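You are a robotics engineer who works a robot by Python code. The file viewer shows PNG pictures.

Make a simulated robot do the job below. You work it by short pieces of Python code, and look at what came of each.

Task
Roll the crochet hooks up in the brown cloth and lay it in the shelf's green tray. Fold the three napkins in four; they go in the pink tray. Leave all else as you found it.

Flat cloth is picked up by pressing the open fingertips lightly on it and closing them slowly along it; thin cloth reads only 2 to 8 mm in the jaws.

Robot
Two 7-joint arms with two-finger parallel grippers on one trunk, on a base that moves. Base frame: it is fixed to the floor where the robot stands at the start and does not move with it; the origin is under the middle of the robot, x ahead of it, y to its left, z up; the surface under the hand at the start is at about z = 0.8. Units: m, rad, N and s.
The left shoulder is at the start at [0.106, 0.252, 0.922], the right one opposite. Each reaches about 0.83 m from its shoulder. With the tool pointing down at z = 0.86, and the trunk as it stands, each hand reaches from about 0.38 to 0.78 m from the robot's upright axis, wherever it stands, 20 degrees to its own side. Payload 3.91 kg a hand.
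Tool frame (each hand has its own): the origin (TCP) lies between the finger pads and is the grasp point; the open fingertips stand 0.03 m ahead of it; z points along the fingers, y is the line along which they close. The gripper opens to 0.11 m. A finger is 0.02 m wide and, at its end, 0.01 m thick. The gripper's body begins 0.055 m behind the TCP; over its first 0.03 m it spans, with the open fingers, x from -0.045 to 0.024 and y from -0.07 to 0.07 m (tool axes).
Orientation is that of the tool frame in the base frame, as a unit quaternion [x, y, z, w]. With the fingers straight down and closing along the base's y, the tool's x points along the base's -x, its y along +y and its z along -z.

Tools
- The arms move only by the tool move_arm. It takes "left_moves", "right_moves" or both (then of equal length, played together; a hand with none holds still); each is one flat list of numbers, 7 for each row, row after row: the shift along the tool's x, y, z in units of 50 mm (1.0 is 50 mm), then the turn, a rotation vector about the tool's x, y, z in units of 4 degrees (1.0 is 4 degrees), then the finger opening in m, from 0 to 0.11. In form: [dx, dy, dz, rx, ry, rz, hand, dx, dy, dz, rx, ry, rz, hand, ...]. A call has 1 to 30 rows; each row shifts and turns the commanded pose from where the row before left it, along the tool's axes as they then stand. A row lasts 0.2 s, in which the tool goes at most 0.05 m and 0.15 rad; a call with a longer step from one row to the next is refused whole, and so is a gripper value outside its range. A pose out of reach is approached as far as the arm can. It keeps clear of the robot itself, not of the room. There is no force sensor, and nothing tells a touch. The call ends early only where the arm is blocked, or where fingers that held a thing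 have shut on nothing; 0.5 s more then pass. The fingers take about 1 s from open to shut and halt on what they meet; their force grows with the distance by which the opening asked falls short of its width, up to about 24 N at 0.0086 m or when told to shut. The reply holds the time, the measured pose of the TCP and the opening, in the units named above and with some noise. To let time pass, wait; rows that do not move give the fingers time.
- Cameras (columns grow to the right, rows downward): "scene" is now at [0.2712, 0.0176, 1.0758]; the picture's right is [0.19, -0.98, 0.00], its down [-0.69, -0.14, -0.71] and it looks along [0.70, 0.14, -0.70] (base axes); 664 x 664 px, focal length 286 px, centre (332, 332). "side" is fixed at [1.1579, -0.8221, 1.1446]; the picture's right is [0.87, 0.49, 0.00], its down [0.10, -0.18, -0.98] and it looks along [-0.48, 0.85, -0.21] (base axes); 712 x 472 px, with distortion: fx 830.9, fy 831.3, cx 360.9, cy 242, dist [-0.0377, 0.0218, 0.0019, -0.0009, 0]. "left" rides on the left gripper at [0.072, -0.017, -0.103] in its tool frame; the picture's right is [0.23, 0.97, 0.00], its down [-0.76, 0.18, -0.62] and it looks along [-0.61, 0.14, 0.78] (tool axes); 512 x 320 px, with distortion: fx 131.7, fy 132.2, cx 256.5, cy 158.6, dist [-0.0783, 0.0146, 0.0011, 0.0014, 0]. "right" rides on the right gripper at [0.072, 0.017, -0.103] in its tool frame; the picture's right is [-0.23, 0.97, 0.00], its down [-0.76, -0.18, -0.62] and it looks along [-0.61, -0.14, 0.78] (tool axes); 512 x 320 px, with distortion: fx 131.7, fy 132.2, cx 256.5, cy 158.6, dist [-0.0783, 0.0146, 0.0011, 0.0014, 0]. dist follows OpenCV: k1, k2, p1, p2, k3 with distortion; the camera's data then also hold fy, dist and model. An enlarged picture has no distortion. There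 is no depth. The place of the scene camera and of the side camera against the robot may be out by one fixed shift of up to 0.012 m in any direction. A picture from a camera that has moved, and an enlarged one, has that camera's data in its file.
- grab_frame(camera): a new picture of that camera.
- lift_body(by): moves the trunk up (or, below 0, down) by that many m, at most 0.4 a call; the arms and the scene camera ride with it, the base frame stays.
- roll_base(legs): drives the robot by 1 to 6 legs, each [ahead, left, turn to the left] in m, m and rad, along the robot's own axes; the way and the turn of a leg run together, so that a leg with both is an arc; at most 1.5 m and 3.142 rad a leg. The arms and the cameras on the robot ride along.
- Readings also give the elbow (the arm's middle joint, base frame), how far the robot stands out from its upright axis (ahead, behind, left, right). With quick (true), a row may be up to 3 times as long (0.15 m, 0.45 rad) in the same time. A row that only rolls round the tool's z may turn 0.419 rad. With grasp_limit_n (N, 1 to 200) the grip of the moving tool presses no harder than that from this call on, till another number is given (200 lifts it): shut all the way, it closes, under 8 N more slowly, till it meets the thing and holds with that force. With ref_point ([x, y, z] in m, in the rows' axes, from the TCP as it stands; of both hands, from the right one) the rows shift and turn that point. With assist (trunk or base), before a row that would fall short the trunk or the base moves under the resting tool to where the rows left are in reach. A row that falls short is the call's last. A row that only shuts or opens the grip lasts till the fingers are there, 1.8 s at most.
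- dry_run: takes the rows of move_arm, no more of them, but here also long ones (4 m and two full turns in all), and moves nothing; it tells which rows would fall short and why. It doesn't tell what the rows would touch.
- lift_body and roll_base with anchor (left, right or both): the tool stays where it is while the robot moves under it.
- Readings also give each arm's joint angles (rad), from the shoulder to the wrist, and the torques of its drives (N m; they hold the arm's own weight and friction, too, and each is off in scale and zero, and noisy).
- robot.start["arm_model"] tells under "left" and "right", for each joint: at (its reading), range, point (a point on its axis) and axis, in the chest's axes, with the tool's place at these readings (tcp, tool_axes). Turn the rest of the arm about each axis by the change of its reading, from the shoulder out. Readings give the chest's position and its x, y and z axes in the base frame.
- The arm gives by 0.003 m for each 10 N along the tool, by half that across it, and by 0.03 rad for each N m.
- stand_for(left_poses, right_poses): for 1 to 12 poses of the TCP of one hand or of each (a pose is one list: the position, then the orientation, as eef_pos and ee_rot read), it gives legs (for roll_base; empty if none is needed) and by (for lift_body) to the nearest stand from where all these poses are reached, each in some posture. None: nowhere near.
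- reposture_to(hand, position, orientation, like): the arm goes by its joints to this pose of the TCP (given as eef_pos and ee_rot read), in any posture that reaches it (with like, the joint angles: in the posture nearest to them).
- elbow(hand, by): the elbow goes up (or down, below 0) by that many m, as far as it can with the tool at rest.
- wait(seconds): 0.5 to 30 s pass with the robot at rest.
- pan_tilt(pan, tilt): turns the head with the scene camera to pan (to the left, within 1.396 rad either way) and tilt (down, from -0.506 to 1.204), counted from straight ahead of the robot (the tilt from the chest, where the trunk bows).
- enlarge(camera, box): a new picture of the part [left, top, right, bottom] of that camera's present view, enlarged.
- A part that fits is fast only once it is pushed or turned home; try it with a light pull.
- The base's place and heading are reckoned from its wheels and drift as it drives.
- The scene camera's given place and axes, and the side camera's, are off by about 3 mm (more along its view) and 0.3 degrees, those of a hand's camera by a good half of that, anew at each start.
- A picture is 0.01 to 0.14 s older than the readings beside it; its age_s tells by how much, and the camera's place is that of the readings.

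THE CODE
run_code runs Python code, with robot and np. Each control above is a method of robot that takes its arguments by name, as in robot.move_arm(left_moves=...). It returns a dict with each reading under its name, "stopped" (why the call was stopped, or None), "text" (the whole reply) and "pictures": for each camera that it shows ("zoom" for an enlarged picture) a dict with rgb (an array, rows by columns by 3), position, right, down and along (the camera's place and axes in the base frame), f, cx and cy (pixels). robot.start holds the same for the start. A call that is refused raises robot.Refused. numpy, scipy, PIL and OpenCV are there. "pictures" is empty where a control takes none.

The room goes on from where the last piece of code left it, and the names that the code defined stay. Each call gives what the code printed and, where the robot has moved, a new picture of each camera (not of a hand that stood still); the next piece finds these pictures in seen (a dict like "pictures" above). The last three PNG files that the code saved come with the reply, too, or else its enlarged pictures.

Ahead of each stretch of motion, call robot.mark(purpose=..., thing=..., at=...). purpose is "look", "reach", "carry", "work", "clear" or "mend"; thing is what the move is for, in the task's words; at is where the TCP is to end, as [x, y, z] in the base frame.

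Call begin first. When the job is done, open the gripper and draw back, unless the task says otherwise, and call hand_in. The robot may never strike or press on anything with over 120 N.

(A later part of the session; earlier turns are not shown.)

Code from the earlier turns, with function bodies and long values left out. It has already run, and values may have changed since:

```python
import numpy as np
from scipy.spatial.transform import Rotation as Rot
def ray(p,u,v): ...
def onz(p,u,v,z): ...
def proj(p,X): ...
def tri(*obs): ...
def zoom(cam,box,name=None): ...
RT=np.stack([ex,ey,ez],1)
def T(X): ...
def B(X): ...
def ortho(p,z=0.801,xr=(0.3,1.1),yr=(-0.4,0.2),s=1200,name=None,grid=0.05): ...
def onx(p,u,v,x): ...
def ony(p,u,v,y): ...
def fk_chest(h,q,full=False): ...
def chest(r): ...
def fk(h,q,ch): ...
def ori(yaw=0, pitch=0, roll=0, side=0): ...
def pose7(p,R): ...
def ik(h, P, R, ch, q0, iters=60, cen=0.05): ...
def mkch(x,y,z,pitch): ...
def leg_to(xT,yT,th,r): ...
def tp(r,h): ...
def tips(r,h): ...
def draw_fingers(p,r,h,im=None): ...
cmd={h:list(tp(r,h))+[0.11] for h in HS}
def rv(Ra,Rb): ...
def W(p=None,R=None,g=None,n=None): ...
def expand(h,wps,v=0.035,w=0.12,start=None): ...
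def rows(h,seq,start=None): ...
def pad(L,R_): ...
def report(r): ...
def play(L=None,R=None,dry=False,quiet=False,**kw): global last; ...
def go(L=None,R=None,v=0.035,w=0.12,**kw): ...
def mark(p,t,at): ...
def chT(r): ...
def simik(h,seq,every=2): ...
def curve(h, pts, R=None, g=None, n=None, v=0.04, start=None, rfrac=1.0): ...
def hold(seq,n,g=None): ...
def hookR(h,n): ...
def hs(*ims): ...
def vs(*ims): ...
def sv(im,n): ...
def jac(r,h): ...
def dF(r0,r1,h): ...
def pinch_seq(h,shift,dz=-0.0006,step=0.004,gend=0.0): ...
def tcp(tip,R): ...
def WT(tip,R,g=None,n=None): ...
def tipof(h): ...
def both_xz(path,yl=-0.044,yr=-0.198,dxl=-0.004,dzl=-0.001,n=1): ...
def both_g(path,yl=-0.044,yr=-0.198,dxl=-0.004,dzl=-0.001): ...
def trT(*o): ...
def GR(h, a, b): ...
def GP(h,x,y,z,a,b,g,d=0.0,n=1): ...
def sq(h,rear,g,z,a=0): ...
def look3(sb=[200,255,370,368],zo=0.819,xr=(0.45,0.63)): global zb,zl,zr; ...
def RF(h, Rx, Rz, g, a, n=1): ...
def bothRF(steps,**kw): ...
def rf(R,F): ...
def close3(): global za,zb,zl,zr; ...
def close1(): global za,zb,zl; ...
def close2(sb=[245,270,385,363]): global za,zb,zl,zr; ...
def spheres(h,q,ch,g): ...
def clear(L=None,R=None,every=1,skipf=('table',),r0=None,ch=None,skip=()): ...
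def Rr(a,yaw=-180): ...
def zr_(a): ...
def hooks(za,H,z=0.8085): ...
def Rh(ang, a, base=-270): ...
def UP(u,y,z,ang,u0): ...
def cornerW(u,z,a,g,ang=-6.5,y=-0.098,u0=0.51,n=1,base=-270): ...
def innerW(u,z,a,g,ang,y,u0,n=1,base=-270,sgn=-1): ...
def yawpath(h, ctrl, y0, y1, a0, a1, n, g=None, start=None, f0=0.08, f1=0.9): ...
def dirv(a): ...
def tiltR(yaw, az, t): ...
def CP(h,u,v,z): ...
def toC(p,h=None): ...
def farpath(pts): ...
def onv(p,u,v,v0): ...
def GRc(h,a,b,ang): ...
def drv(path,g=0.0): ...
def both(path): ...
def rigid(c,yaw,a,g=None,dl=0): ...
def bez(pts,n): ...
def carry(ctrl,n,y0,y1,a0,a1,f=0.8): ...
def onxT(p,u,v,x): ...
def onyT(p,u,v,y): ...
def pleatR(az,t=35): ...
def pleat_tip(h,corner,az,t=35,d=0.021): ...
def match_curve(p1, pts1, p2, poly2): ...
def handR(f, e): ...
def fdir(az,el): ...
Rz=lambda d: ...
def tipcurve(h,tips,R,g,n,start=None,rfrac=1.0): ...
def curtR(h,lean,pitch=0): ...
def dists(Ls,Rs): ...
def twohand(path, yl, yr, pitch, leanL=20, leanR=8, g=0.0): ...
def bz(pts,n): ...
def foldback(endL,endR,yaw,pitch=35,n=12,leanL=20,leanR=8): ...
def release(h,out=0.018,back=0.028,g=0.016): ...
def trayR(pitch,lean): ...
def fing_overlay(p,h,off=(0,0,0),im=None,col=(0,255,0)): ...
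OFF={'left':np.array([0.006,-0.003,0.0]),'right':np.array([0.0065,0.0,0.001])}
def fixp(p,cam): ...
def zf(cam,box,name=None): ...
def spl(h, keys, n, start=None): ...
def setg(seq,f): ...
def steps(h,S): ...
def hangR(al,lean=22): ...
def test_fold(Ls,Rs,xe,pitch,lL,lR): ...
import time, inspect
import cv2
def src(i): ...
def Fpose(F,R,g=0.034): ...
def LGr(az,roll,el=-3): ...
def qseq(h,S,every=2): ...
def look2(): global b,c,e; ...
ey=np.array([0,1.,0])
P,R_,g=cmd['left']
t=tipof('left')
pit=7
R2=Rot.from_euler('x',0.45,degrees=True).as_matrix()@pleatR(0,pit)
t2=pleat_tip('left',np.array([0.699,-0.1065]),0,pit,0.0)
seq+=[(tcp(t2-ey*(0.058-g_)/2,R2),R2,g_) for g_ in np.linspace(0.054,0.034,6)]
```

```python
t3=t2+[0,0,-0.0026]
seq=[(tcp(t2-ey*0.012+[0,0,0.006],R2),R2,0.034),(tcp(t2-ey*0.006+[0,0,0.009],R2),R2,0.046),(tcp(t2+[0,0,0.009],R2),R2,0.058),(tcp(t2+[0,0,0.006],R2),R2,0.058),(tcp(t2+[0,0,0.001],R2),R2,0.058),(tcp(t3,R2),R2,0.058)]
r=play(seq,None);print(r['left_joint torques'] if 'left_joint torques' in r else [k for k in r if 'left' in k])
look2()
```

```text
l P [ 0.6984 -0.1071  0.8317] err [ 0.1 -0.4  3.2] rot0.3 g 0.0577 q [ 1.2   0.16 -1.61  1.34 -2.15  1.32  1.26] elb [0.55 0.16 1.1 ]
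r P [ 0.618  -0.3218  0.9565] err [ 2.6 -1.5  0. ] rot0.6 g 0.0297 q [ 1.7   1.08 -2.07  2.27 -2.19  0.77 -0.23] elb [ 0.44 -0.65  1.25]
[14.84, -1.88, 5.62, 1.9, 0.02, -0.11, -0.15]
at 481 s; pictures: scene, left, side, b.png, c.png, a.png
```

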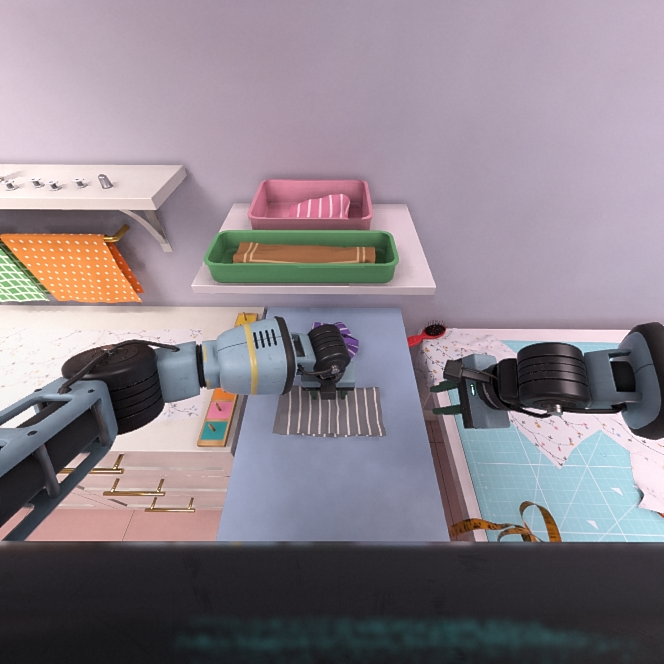

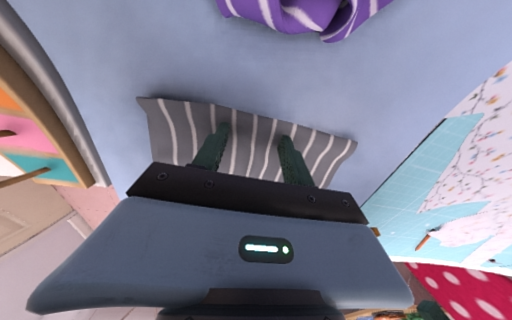

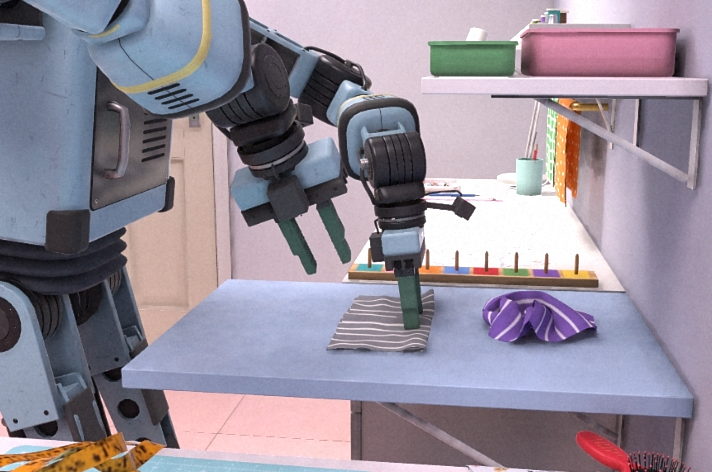

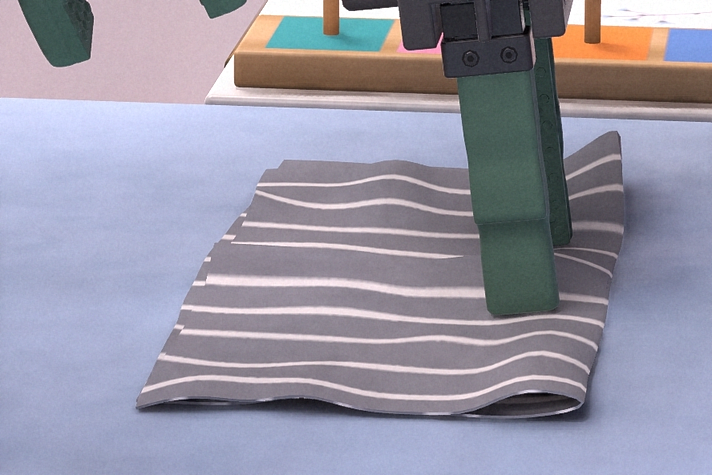

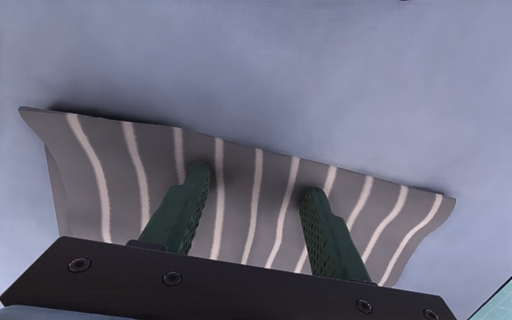

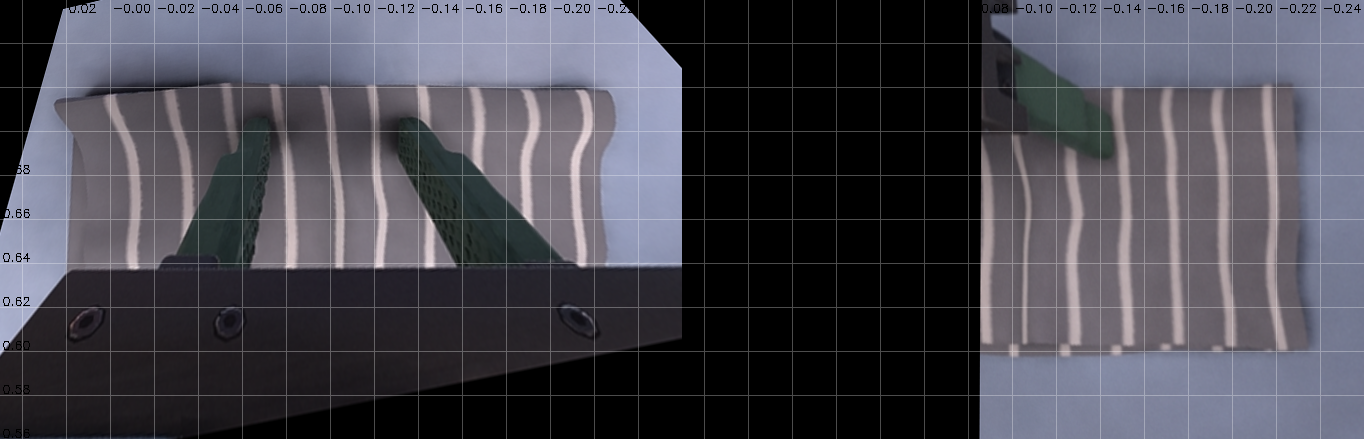

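```python
t3=t2+[0,0,-0.0034]
seq=[(tcp(t3-ey*(0.058-g_)/2,R2),R2,g_) for g_ in np.linspace(0.054,0.034,6)]
mark('reach','grey napkin',seq[-1][0])
r=play(seq,None);look2()
```

```text
l P [ 0.6988 -0.1184  0.832 ] err [0.4 0.3 4.3] rot0.2 g 0.0333 q [ 1.2   0.12 -1.61  1.3  -2.15  1.32  1.27] elb [0.55 0.15 1.1 ]
r P [ 0.618  -0.3215  0.9563] err [ 2.7 -1.2 -0.2] rot0.6 g 0.0297 q [ 1.7   1.08 -2.07  2.27 -2.19  0.77 -0.23] elb [ 0.44 -0.65  1.25]
at 482 s; pictures: scene, left, side, b.png, c.png, a.png
```

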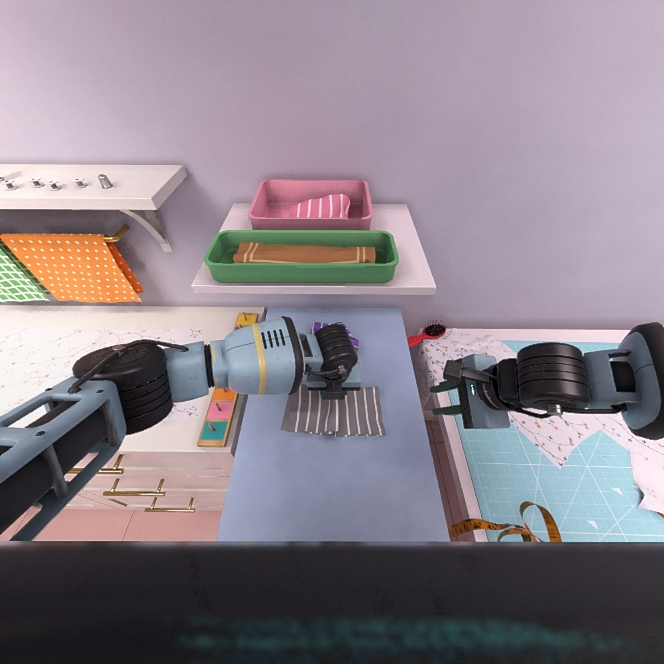

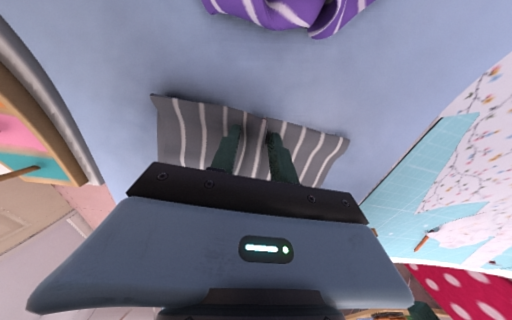

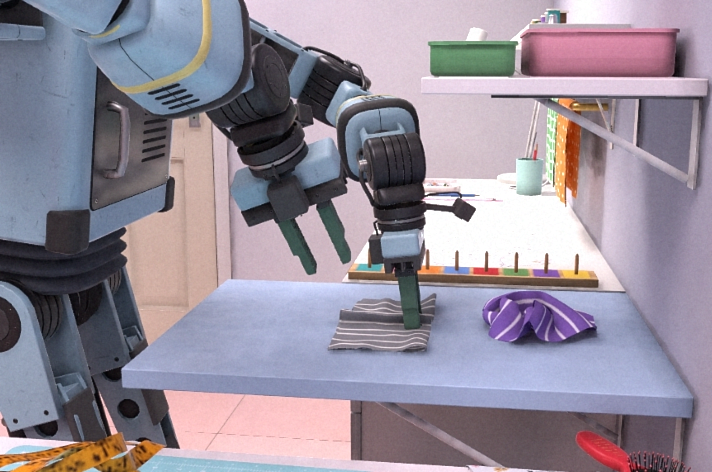

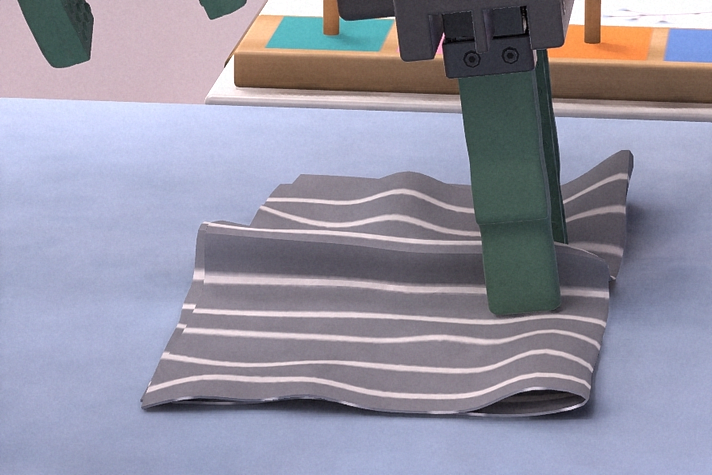

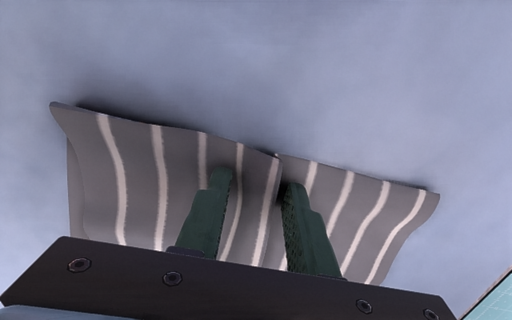

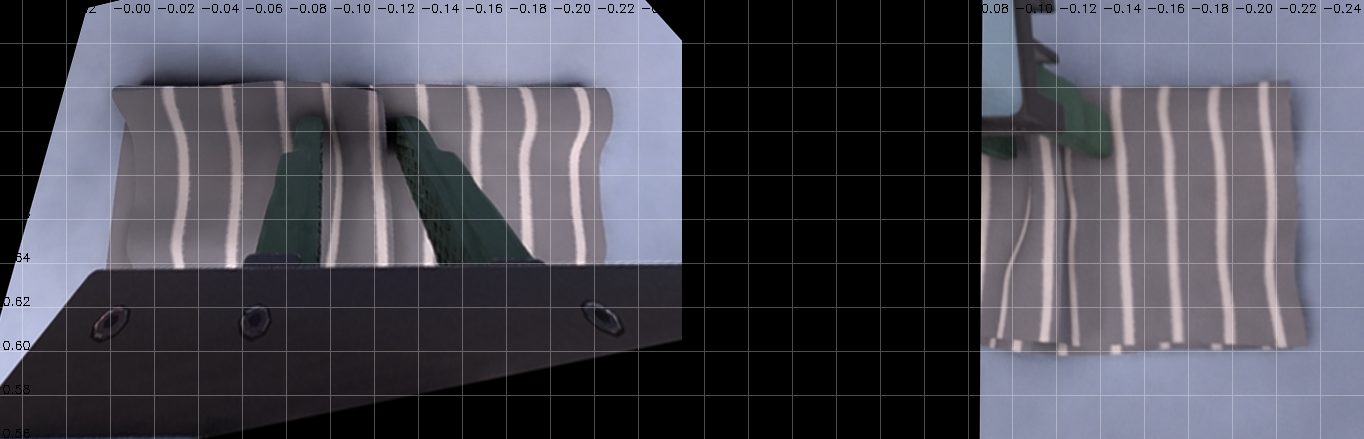

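```python
seq=[(tcp(t3-ey*(0.058-g_)/2+[0,0,dz_],R2),R2,g_) for g_,dz_ in [(0.030,0),(0.026,0),(0.022,0),(0.018,0.0002),(0.0145,0.0005)]]
pz=tcp(t3-ey*(0.058-0.010)/2+[0,0,0.001],R2)
seq+=[(pz,R2,0.0),(pz,R2,0.0)]
r=play(seq,None);look2()
```

```text
l P [ 0.6988 -0.1305  0.8327] err [0.5 0.2 4. ] rot0.4 g 0.0112 q [ 1.2   0.09 -1.61  1.27 -2.15  1.32  1.26] elb [0.55 0.14 1.1 ]
r P [ 0.618  -0.3217  0.9564] err [ 2.7 -1.4 -0.1] rot0.6 g 0.0297 q [ 1.7   1.08 -2.07  2.27 -2.19  0.77 -0.23] elb [ 0.44 -0.65  1.25]
at 484 s; pictures: scene, left, side, b.png, c.png, a.png
```

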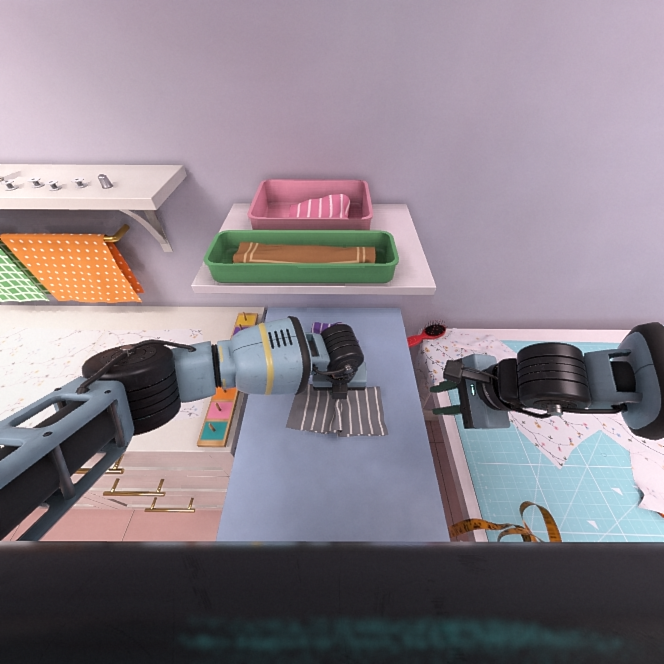

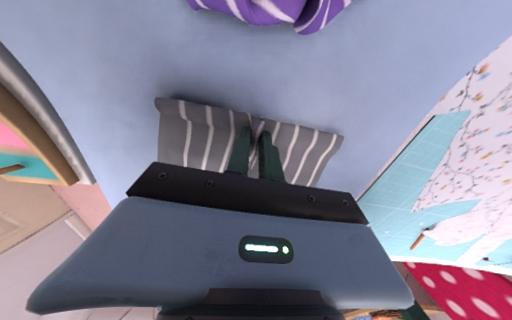

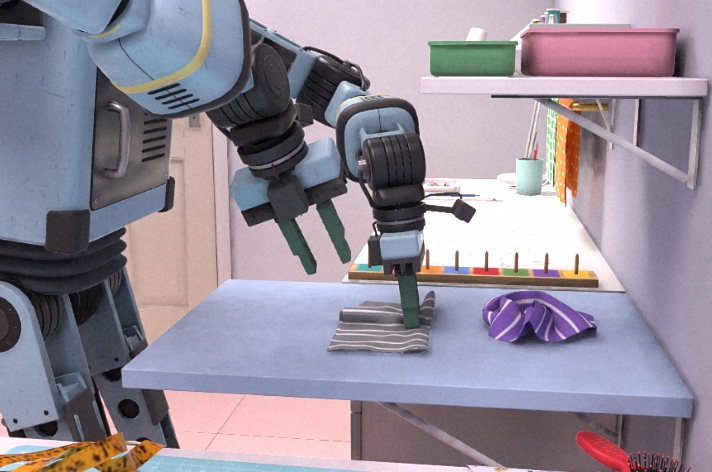

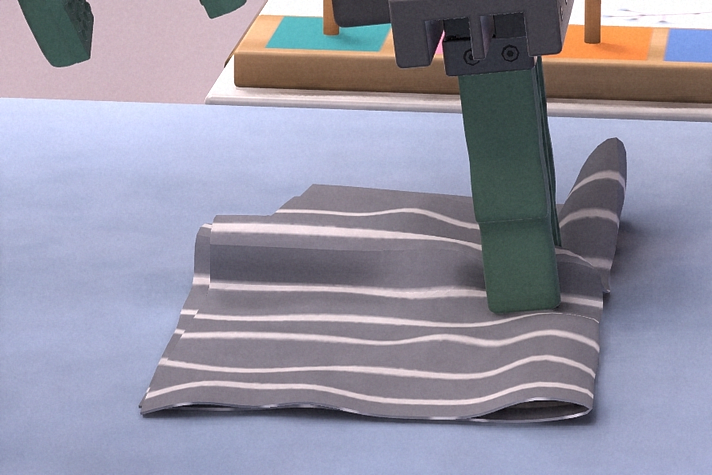

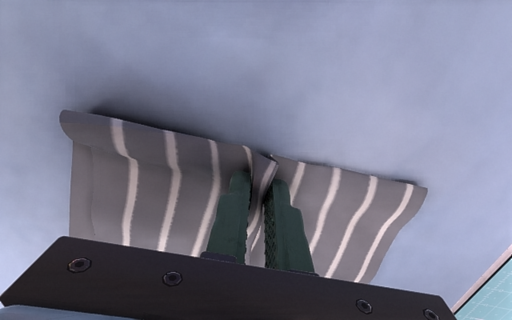

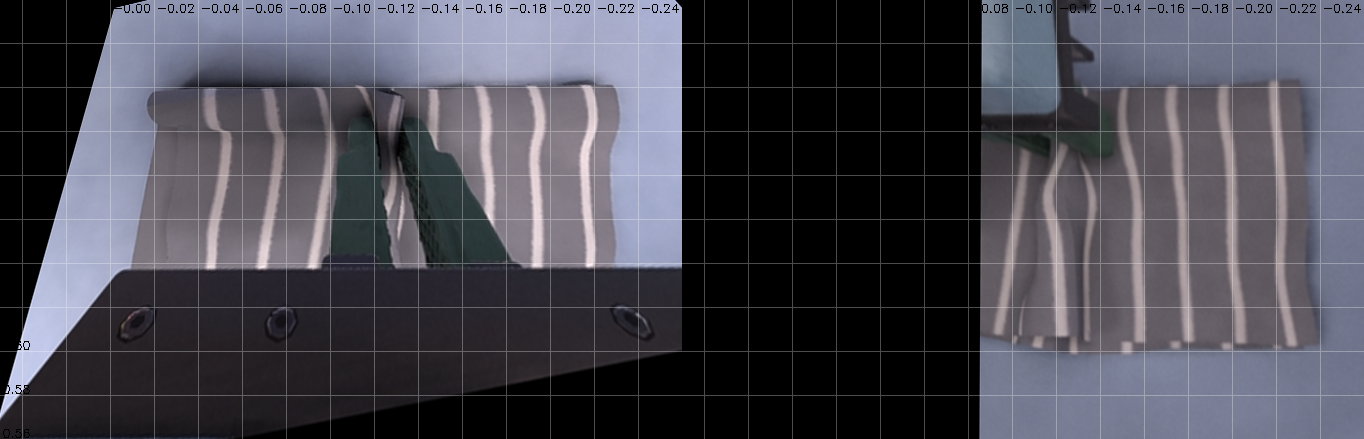

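```python
a=zf('scene',(300,375,380,455),'a.png');c=zf('left',(225,100,295,160));sv(cv2.resize(c['rgb'],None,fx=2,fy=2,interpolation=cv2.INTER_CUBIC),'c.png')
b=zf('side',(325,290,445,350),'b.png')
```

```text
at 484 s; pictures: a.png, c.png, b.png
```

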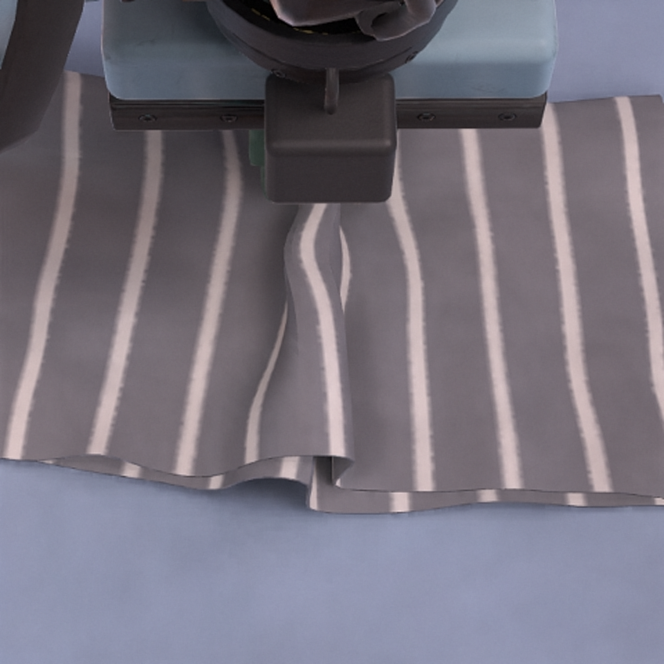

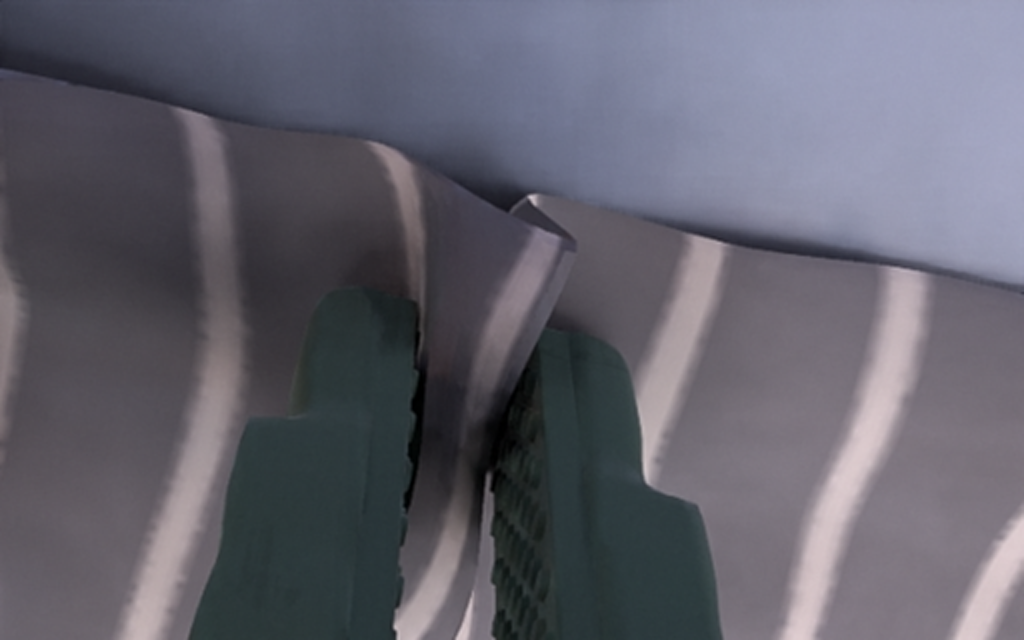

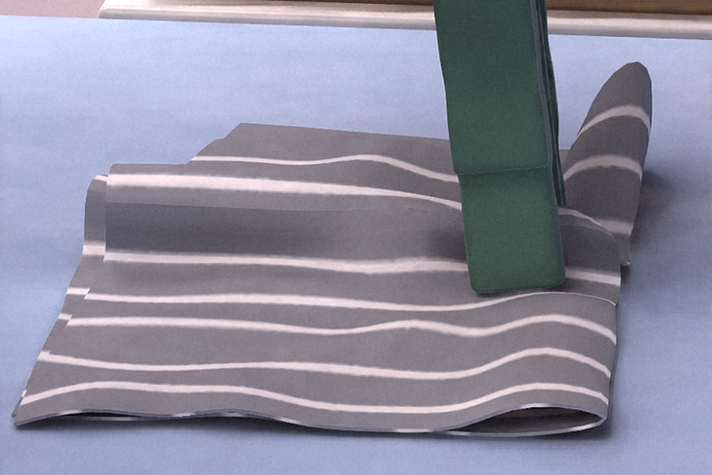

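```python
t=tipof('left');print(t)
n=12
Ls=spl('left',[(4,t+[-0.004,0,0.035],pleatR(0,12)),(8,t+[-0.02,0.003,0.105],pleatR(0,24)),(12,t+[-0.05,0.01,0.19],pleatR(-4,33))],n)
steps('left',Ls);clear(Ls,None);play(Ls,None,dry=True)
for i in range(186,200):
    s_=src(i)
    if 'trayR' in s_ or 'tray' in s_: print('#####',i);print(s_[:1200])
```

```text
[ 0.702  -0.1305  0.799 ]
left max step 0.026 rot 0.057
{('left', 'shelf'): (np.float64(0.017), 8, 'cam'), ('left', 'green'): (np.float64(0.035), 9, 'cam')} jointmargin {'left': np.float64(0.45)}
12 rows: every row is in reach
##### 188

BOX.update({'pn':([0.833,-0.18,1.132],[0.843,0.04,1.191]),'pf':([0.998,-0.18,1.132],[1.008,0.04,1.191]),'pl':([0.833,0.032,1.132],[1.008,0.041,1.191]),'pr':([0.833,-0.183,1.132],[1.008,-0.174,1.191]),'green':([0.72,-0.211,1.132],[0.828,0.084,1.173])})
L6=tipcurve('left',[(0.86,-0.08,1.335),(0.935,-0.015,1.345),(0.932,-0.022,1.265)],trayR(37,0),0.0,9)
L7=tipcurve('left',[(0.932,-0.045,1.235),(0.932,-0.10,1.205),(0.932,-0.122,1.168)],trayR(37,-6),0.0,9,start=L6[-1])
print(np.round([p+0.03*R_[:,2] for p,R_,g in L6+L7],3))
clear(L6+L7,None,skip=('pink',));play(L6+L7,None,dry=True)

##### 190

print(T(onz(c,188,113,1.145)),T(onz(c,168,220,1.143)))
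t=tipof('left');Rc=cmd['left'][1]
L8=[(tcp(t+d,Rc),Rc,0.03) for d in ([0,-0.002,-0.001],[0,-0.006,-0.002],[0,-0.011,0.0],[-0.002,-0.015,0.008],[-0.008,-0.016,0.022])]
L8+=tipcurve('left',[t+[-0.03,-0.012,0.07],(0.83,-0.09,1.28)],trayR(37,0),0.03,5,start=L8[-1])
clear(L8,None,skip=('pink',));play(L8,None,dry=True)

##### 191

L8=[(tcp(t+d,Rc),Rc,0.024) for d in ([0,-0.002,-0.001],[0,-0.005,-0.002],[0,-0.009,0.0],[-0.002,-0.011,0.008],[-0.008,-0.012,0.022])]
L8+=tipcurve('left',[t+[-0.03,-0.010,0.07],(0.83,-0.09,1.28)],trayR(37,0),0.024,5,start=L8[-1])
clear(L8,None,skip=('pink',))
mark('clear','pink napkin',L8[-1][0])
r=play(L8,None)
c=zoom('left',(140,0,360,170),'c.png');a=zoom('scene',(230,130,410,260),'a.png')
at 484 s; pictures: scene, side
```

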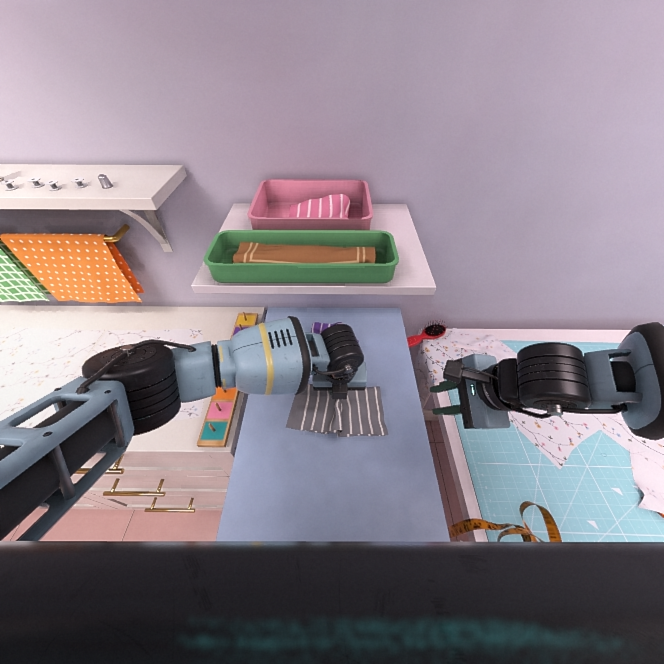

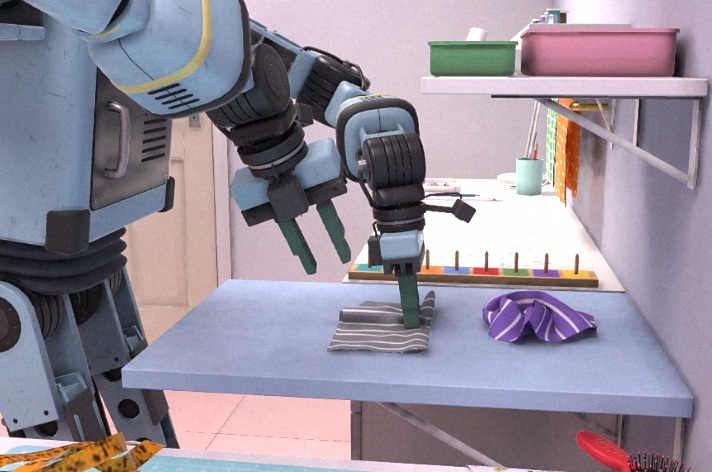

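```python
n=12
Ls=spl('left',[(4,t+[-0.005,0,0.035],pleatR(0,12)),(8,t+[-0.03,0.003,0.105],pleatR(0,26)),(12,t+[-0.068,0.01,0.19],pleatR(-4,35))],n)
clear(Ls,None)
mark('carry','grey napkin',Ls[-1][0])
r=play(Ls[:5],None,grasp_limit_n=24)
b=zf('side',(300,230,460,365),'b.png');a=zf('scene',(280,340,400,460),'a.png');c=zf('left',(150,70,360,200),'c.png')
```

```text
{('left', 'shelf'): (np.float64(0.026), 2, 'fore')} jointmargin {'left': np.float64(0.39)}
l P [ 0.6854 -0.1302  0.8785] err [-0.1  0.   1.8] rot0.5 g 0.0081 q [ 1.26  0.16 -1.64  1.53 -2.25  1.39  1.46] elb [0.56 0.16 1.12]
r P [ 0.6184 -0.3218  0.9564] err [ 3.1 -1.5 -0.1] rot0.5 g 0.0297 q [ 1.7   1.09 -2.07  2.27 -2.19  0.77 -0.23] elb [ 0.44 -0.65  1.25]
at 486 s; pictures: scene, left, side, b.png, a.png, c.png
```

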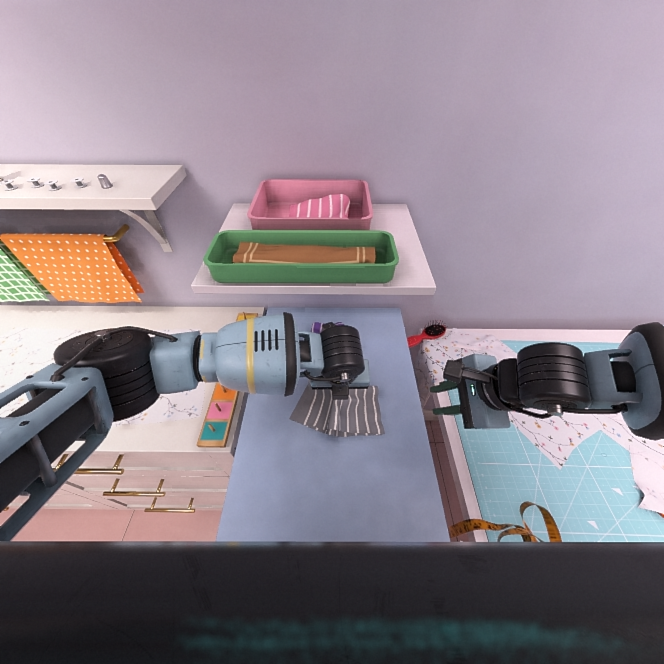

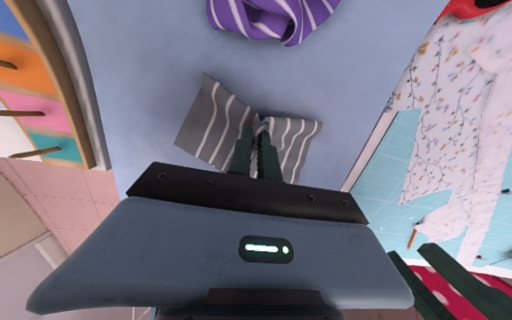

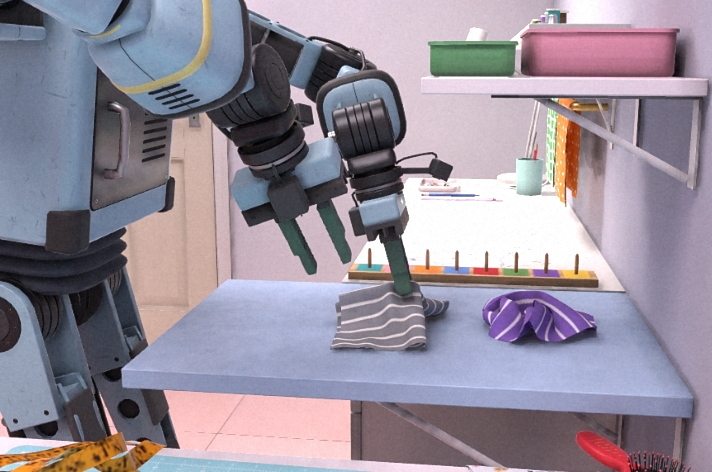

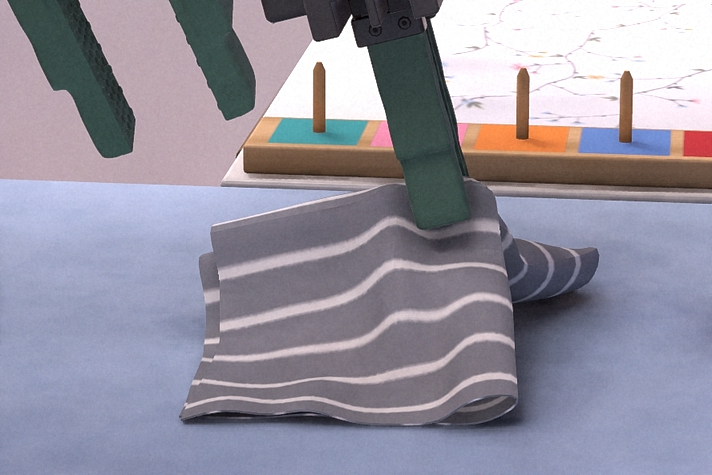

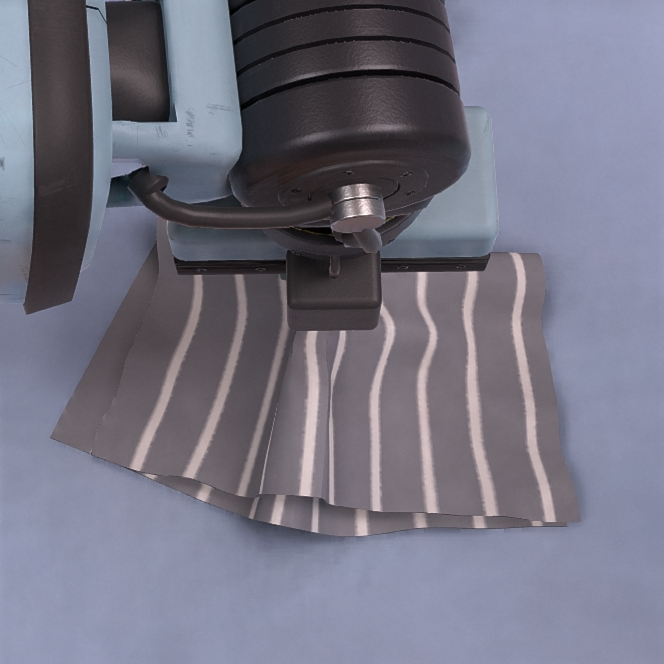

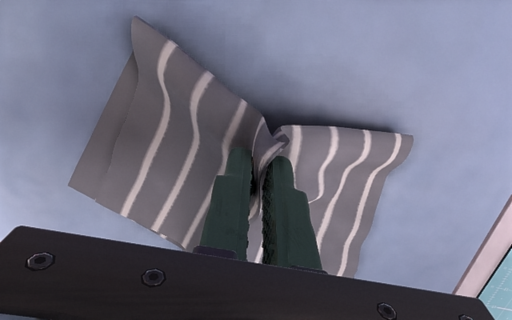

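```python
r=play(Ls[5:],None)
time.sleep(1.0)
b=zf('side',(240,150,440,350),'b.png');a=zf('scene',(270,330,400,460),'a.png');c=zf('left',(170,60,340,200));e=zf('right',(150,0,330,130))
sv(vs(cv2.resize(c['rgb'],None,fx=2,fy=2,interpolation=cv2.INTER_CUBIC),cv2.resize(e['rgb'],None,fx=2,fy=2,interpolation=cv2.INTER_CUBIC)),'c.png')
```

```text
l P [ 0.6166 -0.1185  1.0155] err [-0.2  0.8  2. ] rot0.5 g 0.0081 q [ 1.43  0.24 -1.64  2.13 -2.45  1.73  1.77] elb [0.58 0.19 1.17]
r P [ 0.6181 -0.3217  0.9562] err [ 2.8 -1.5 -0.3] rot0.5 g 0.0297 q [ 1.69  1.08 -2.07  2.26 -2.19  0.77 -0.23] elb [ 0.44 -0.65  1.25]
at 488 s; pictures: scene, left, side, b.png, a.png, c.png
```

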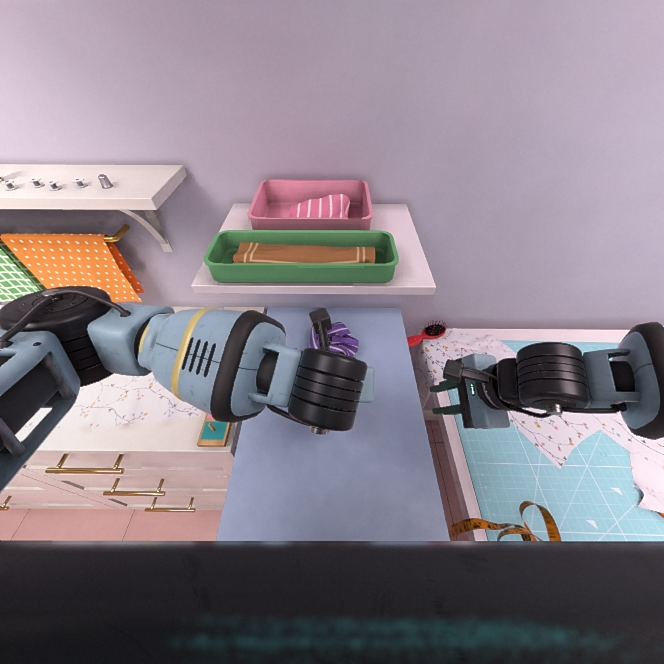

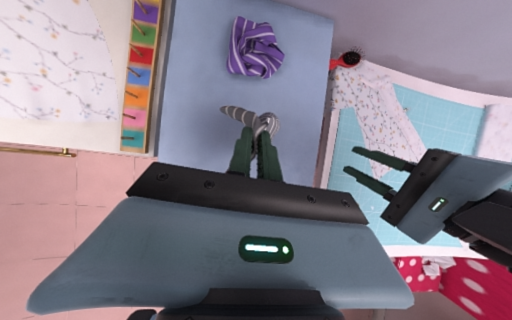

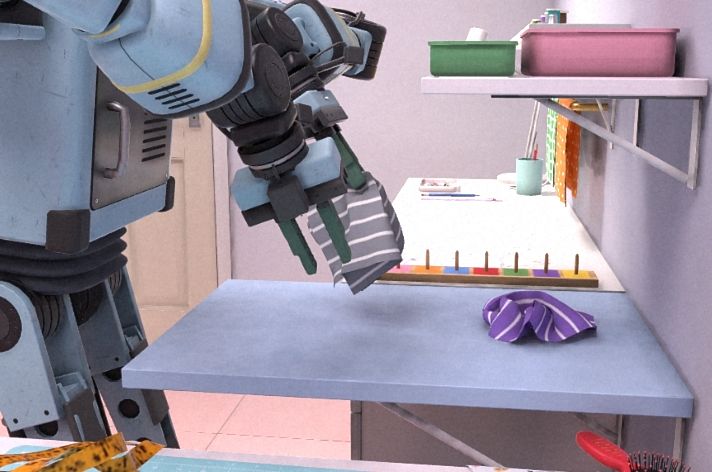

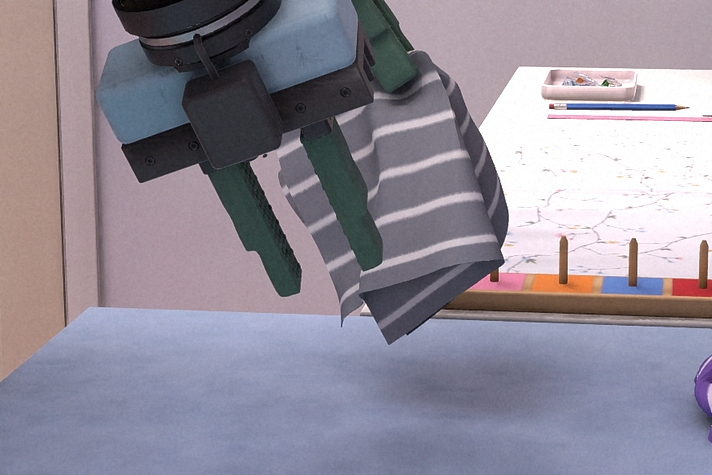

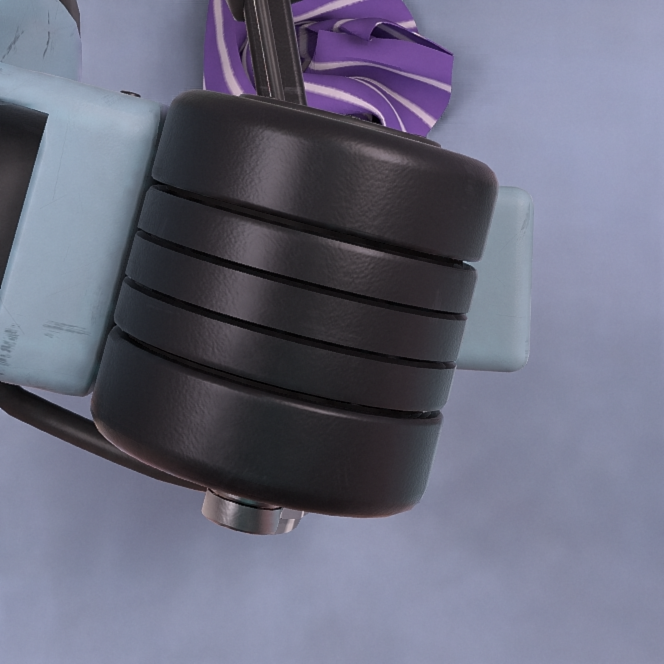

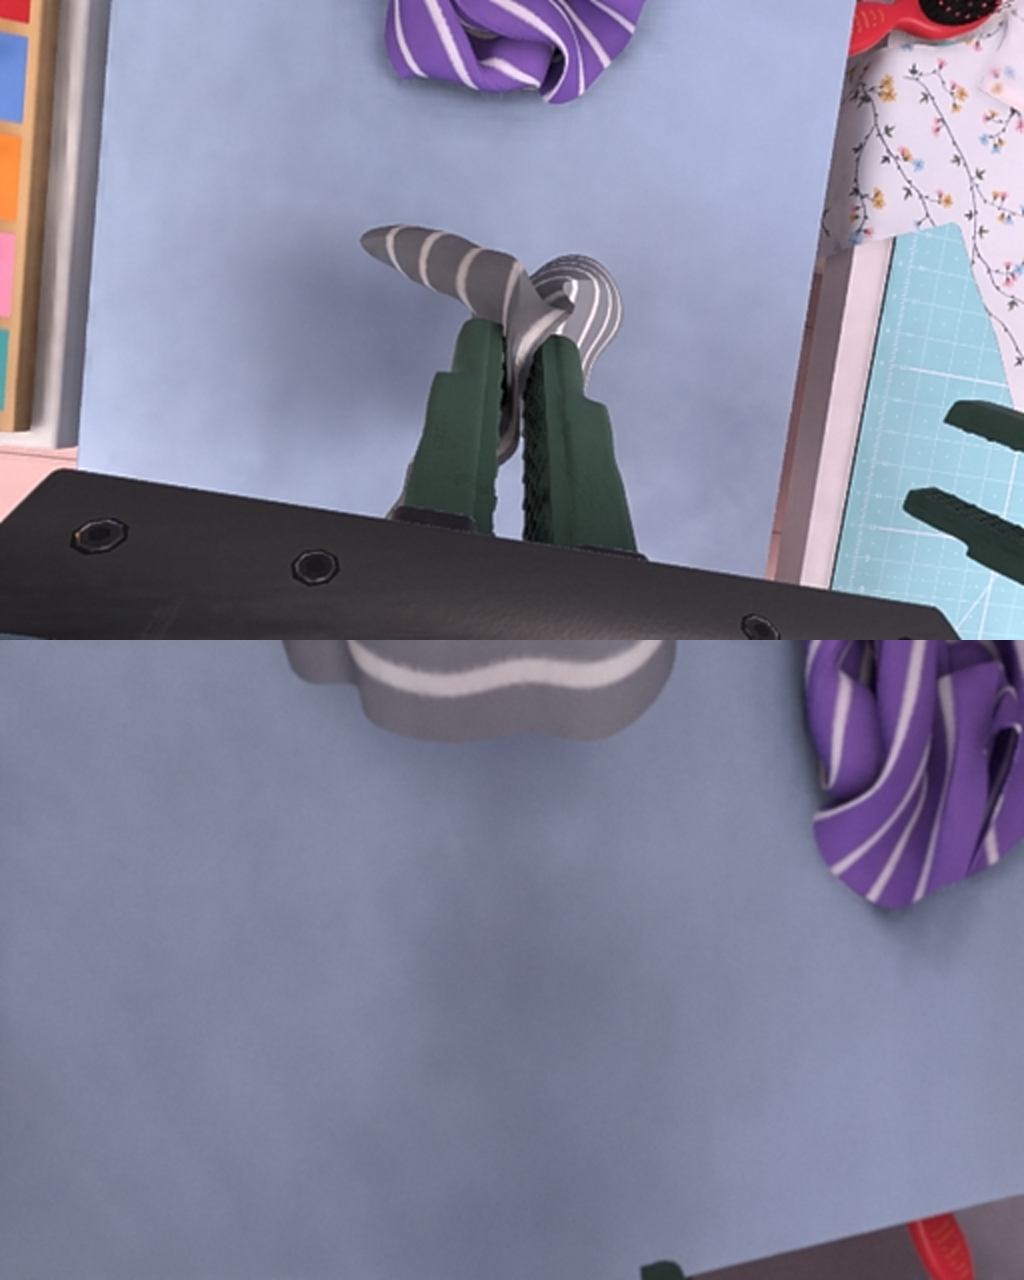

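```python
n=8
Ls=tipcurve('left',[(0.61,-0.11,1.07),(0.61,-0.09,1.19)],pleatR(-28,42),0.0,n)
steps('left',Ls);clear(Ls,None);play(Ls,None,dry=True)
mark('carry','grey napkin',tcp((0.955,0.0,1.17),pleatR(-28,42)))
r=play(Ls,None)
time.sleep(1.5)
b=zf('side',(250,0,430,170),'b.png');a=zf('scene',(240,250,400,410),'a.png');c=zf('left',(170,60,340,200),'c.png')
```

```text
left max step 0.03 rot 0.065
{} jointmargin {'left': np.float64(0.11)}
8 rows: every row is in reach
l P [ 0.5926 -0.0797  1.2141] err [0.3 0.9 1.8] rot0.5 g 0.0078 q [ 1.74  0.48 -1.23  2.4  -2.    1.66  1.36] elb [0.57 0.27 1.28]
r P [ 0.6183 -0.3218  0.9561] err [ 3.  -1.5 -0.4] rot0.5 g 0.0297 q [ 1.7   1.08 -2.07  2.27 -2.19  0.77 -0.23] elb [ 0.44 -0.65  1.25]
at 491 s; pictures: scene, left, side, b.png, a.png, c.png
```

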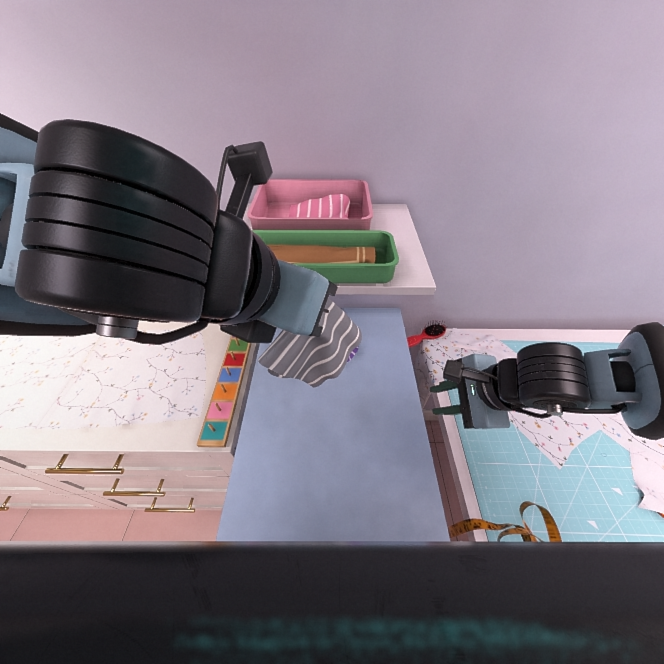

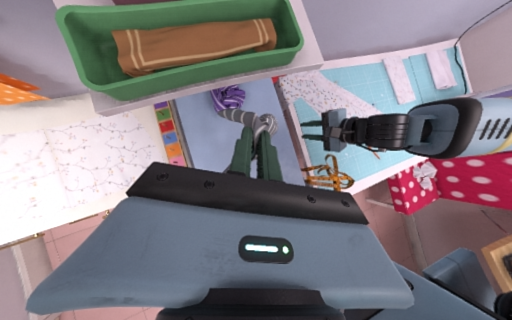

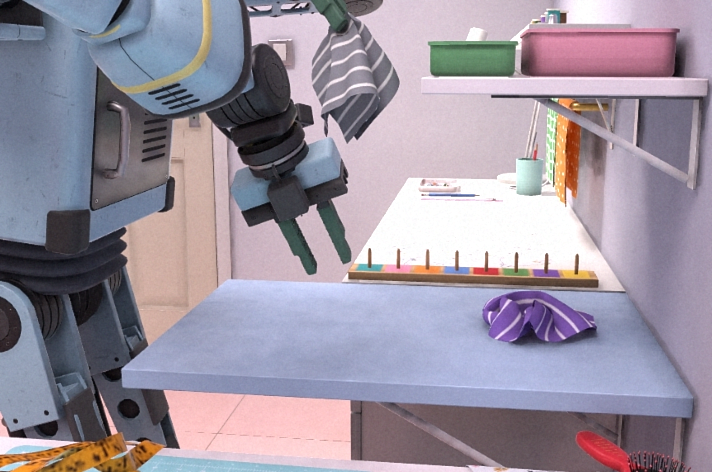

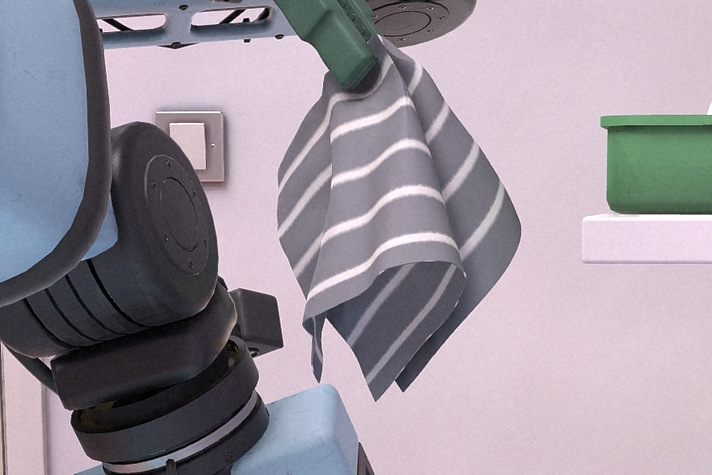

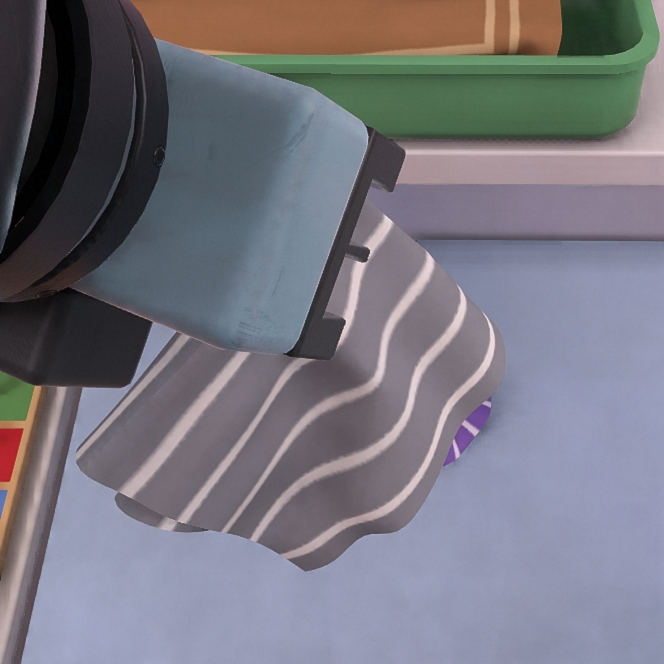

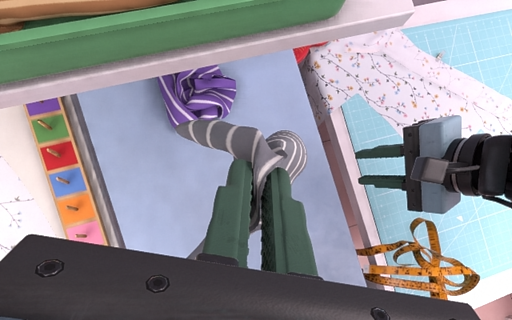

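```python
tS=tipof('left')-OFF['left'];u=dirv(-28);nn=dirv(62)
def loc(X): d=np.array(X)-tS;return np.round([d@u,d@nn,d[2]],3)
print('tip',tS)
for nm,o in [('ridge end outer',((a,77,460),(b,278,172))),('right outer corner',((a,308,571),(b,304,320))),('right tube end',((a,500,345),(b,465,272))),('right tube end c',((c,290,131),(b,465,272))),('left tube end',((c,177,127),(b,521,228))),('stripe10 at near hem',((a,283,557),(b,309,297))),('inner ridge end',((a,115,497),(b,280,215)))]:
    X,er=trT(*o);print(nm,X,loc(X),er)
def onplane(p,uv,off):
    o,d=p['position'],ray(p,*uv);d=d[1] if isinstance(d,tuple) else d
    o=T(o);d=RT.T@d;s=(off-(o-tS)@nn)/(d@nn);return o+s*d
for uv in [(319,382),(376,400),(404,391)]:
    for off in (-0.02,0,0.02,0.04): X=onplane(b,uv,off);print(uv,off,loc(X),round(np.linalg.norm(X-tS-0.02*u-[0,0,0.02]),3))
rr=robot.grab_frame(camera='right')['pictures']['right']
c2=zf('left',(205,85,305,175));sv(cv2.resize(c2['rgb'],None,fx=2,fy=2,interpolation=cv2.INTER_CUBIC),'c.png')
```

```text
tip [ 0.604 -0.087  1.19 ]
ridge end outer [ 0.5491 -0.0248  1.1529] [-0.078  0.029 -0.037] [0.0023, 0.0023]
right outer corner [ 0.5659 -0.0852  1.0784] [-0.034 -0.016 -0.112] [0.0056, 0.0056]
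right tube end [ 0.6509 -0.1544  1.102 ] [ 0.073 -0.038 -0.088] [0.0077, 0.0077]
right tube end c [ 0.6538 -0.144   1.1062] [ 0.071 -0.027 -0.084] [0.0019, 0.0019]
left tube end [ 0.6719 -0.0533  1.1243] [ 0.044  0.062 -0.066] [0.0008, 0.0008]
stripe10 at near hem [ 0.5663 -0.0772  1.0885] [-0.038 -0.009 -0.101] [0.0065, 0.0065]
inner ridge end [ 0.551  -0.0317  1.1316] [-0.073  0.024 -0.058] [0.0021, 0.0021]
(319, 382) -0.02 [-0.017 -0.02  -0.137] 0.163
(319, 382) 0 [-0.032 -0.    -0.14 ] 0.168
(319, 382) 0.02 [-0.048  0.02  -0.142] 0.176
(319, 382) 0.04 [-0.064  0.04  -0.144] 0.188
(376, 400) -0.02 [ 0.018 -0.02  -0.144] 0.165
(376, 400) 0 [ 0.003  0.    -0.146] 0.167
(376, 400) 0.02 [-0.012  0.02  -0.149] 0.173
(376, 400) 0.04 [-0.027  0.04  -0.151] 0.182
(404, 391) -0.02 [ 0.034 -0.02  -0.139] 0.161
(404, 391) 0 [ 0.019  0.    -0.141] 0.161
(404, 391) 0.02 [ 0.005  0.02  -0.143] 0.165
(404, 391) 0.04 [-0.01   0.04  -0.146] 0.173
at 491 s; pictures: c.png
```

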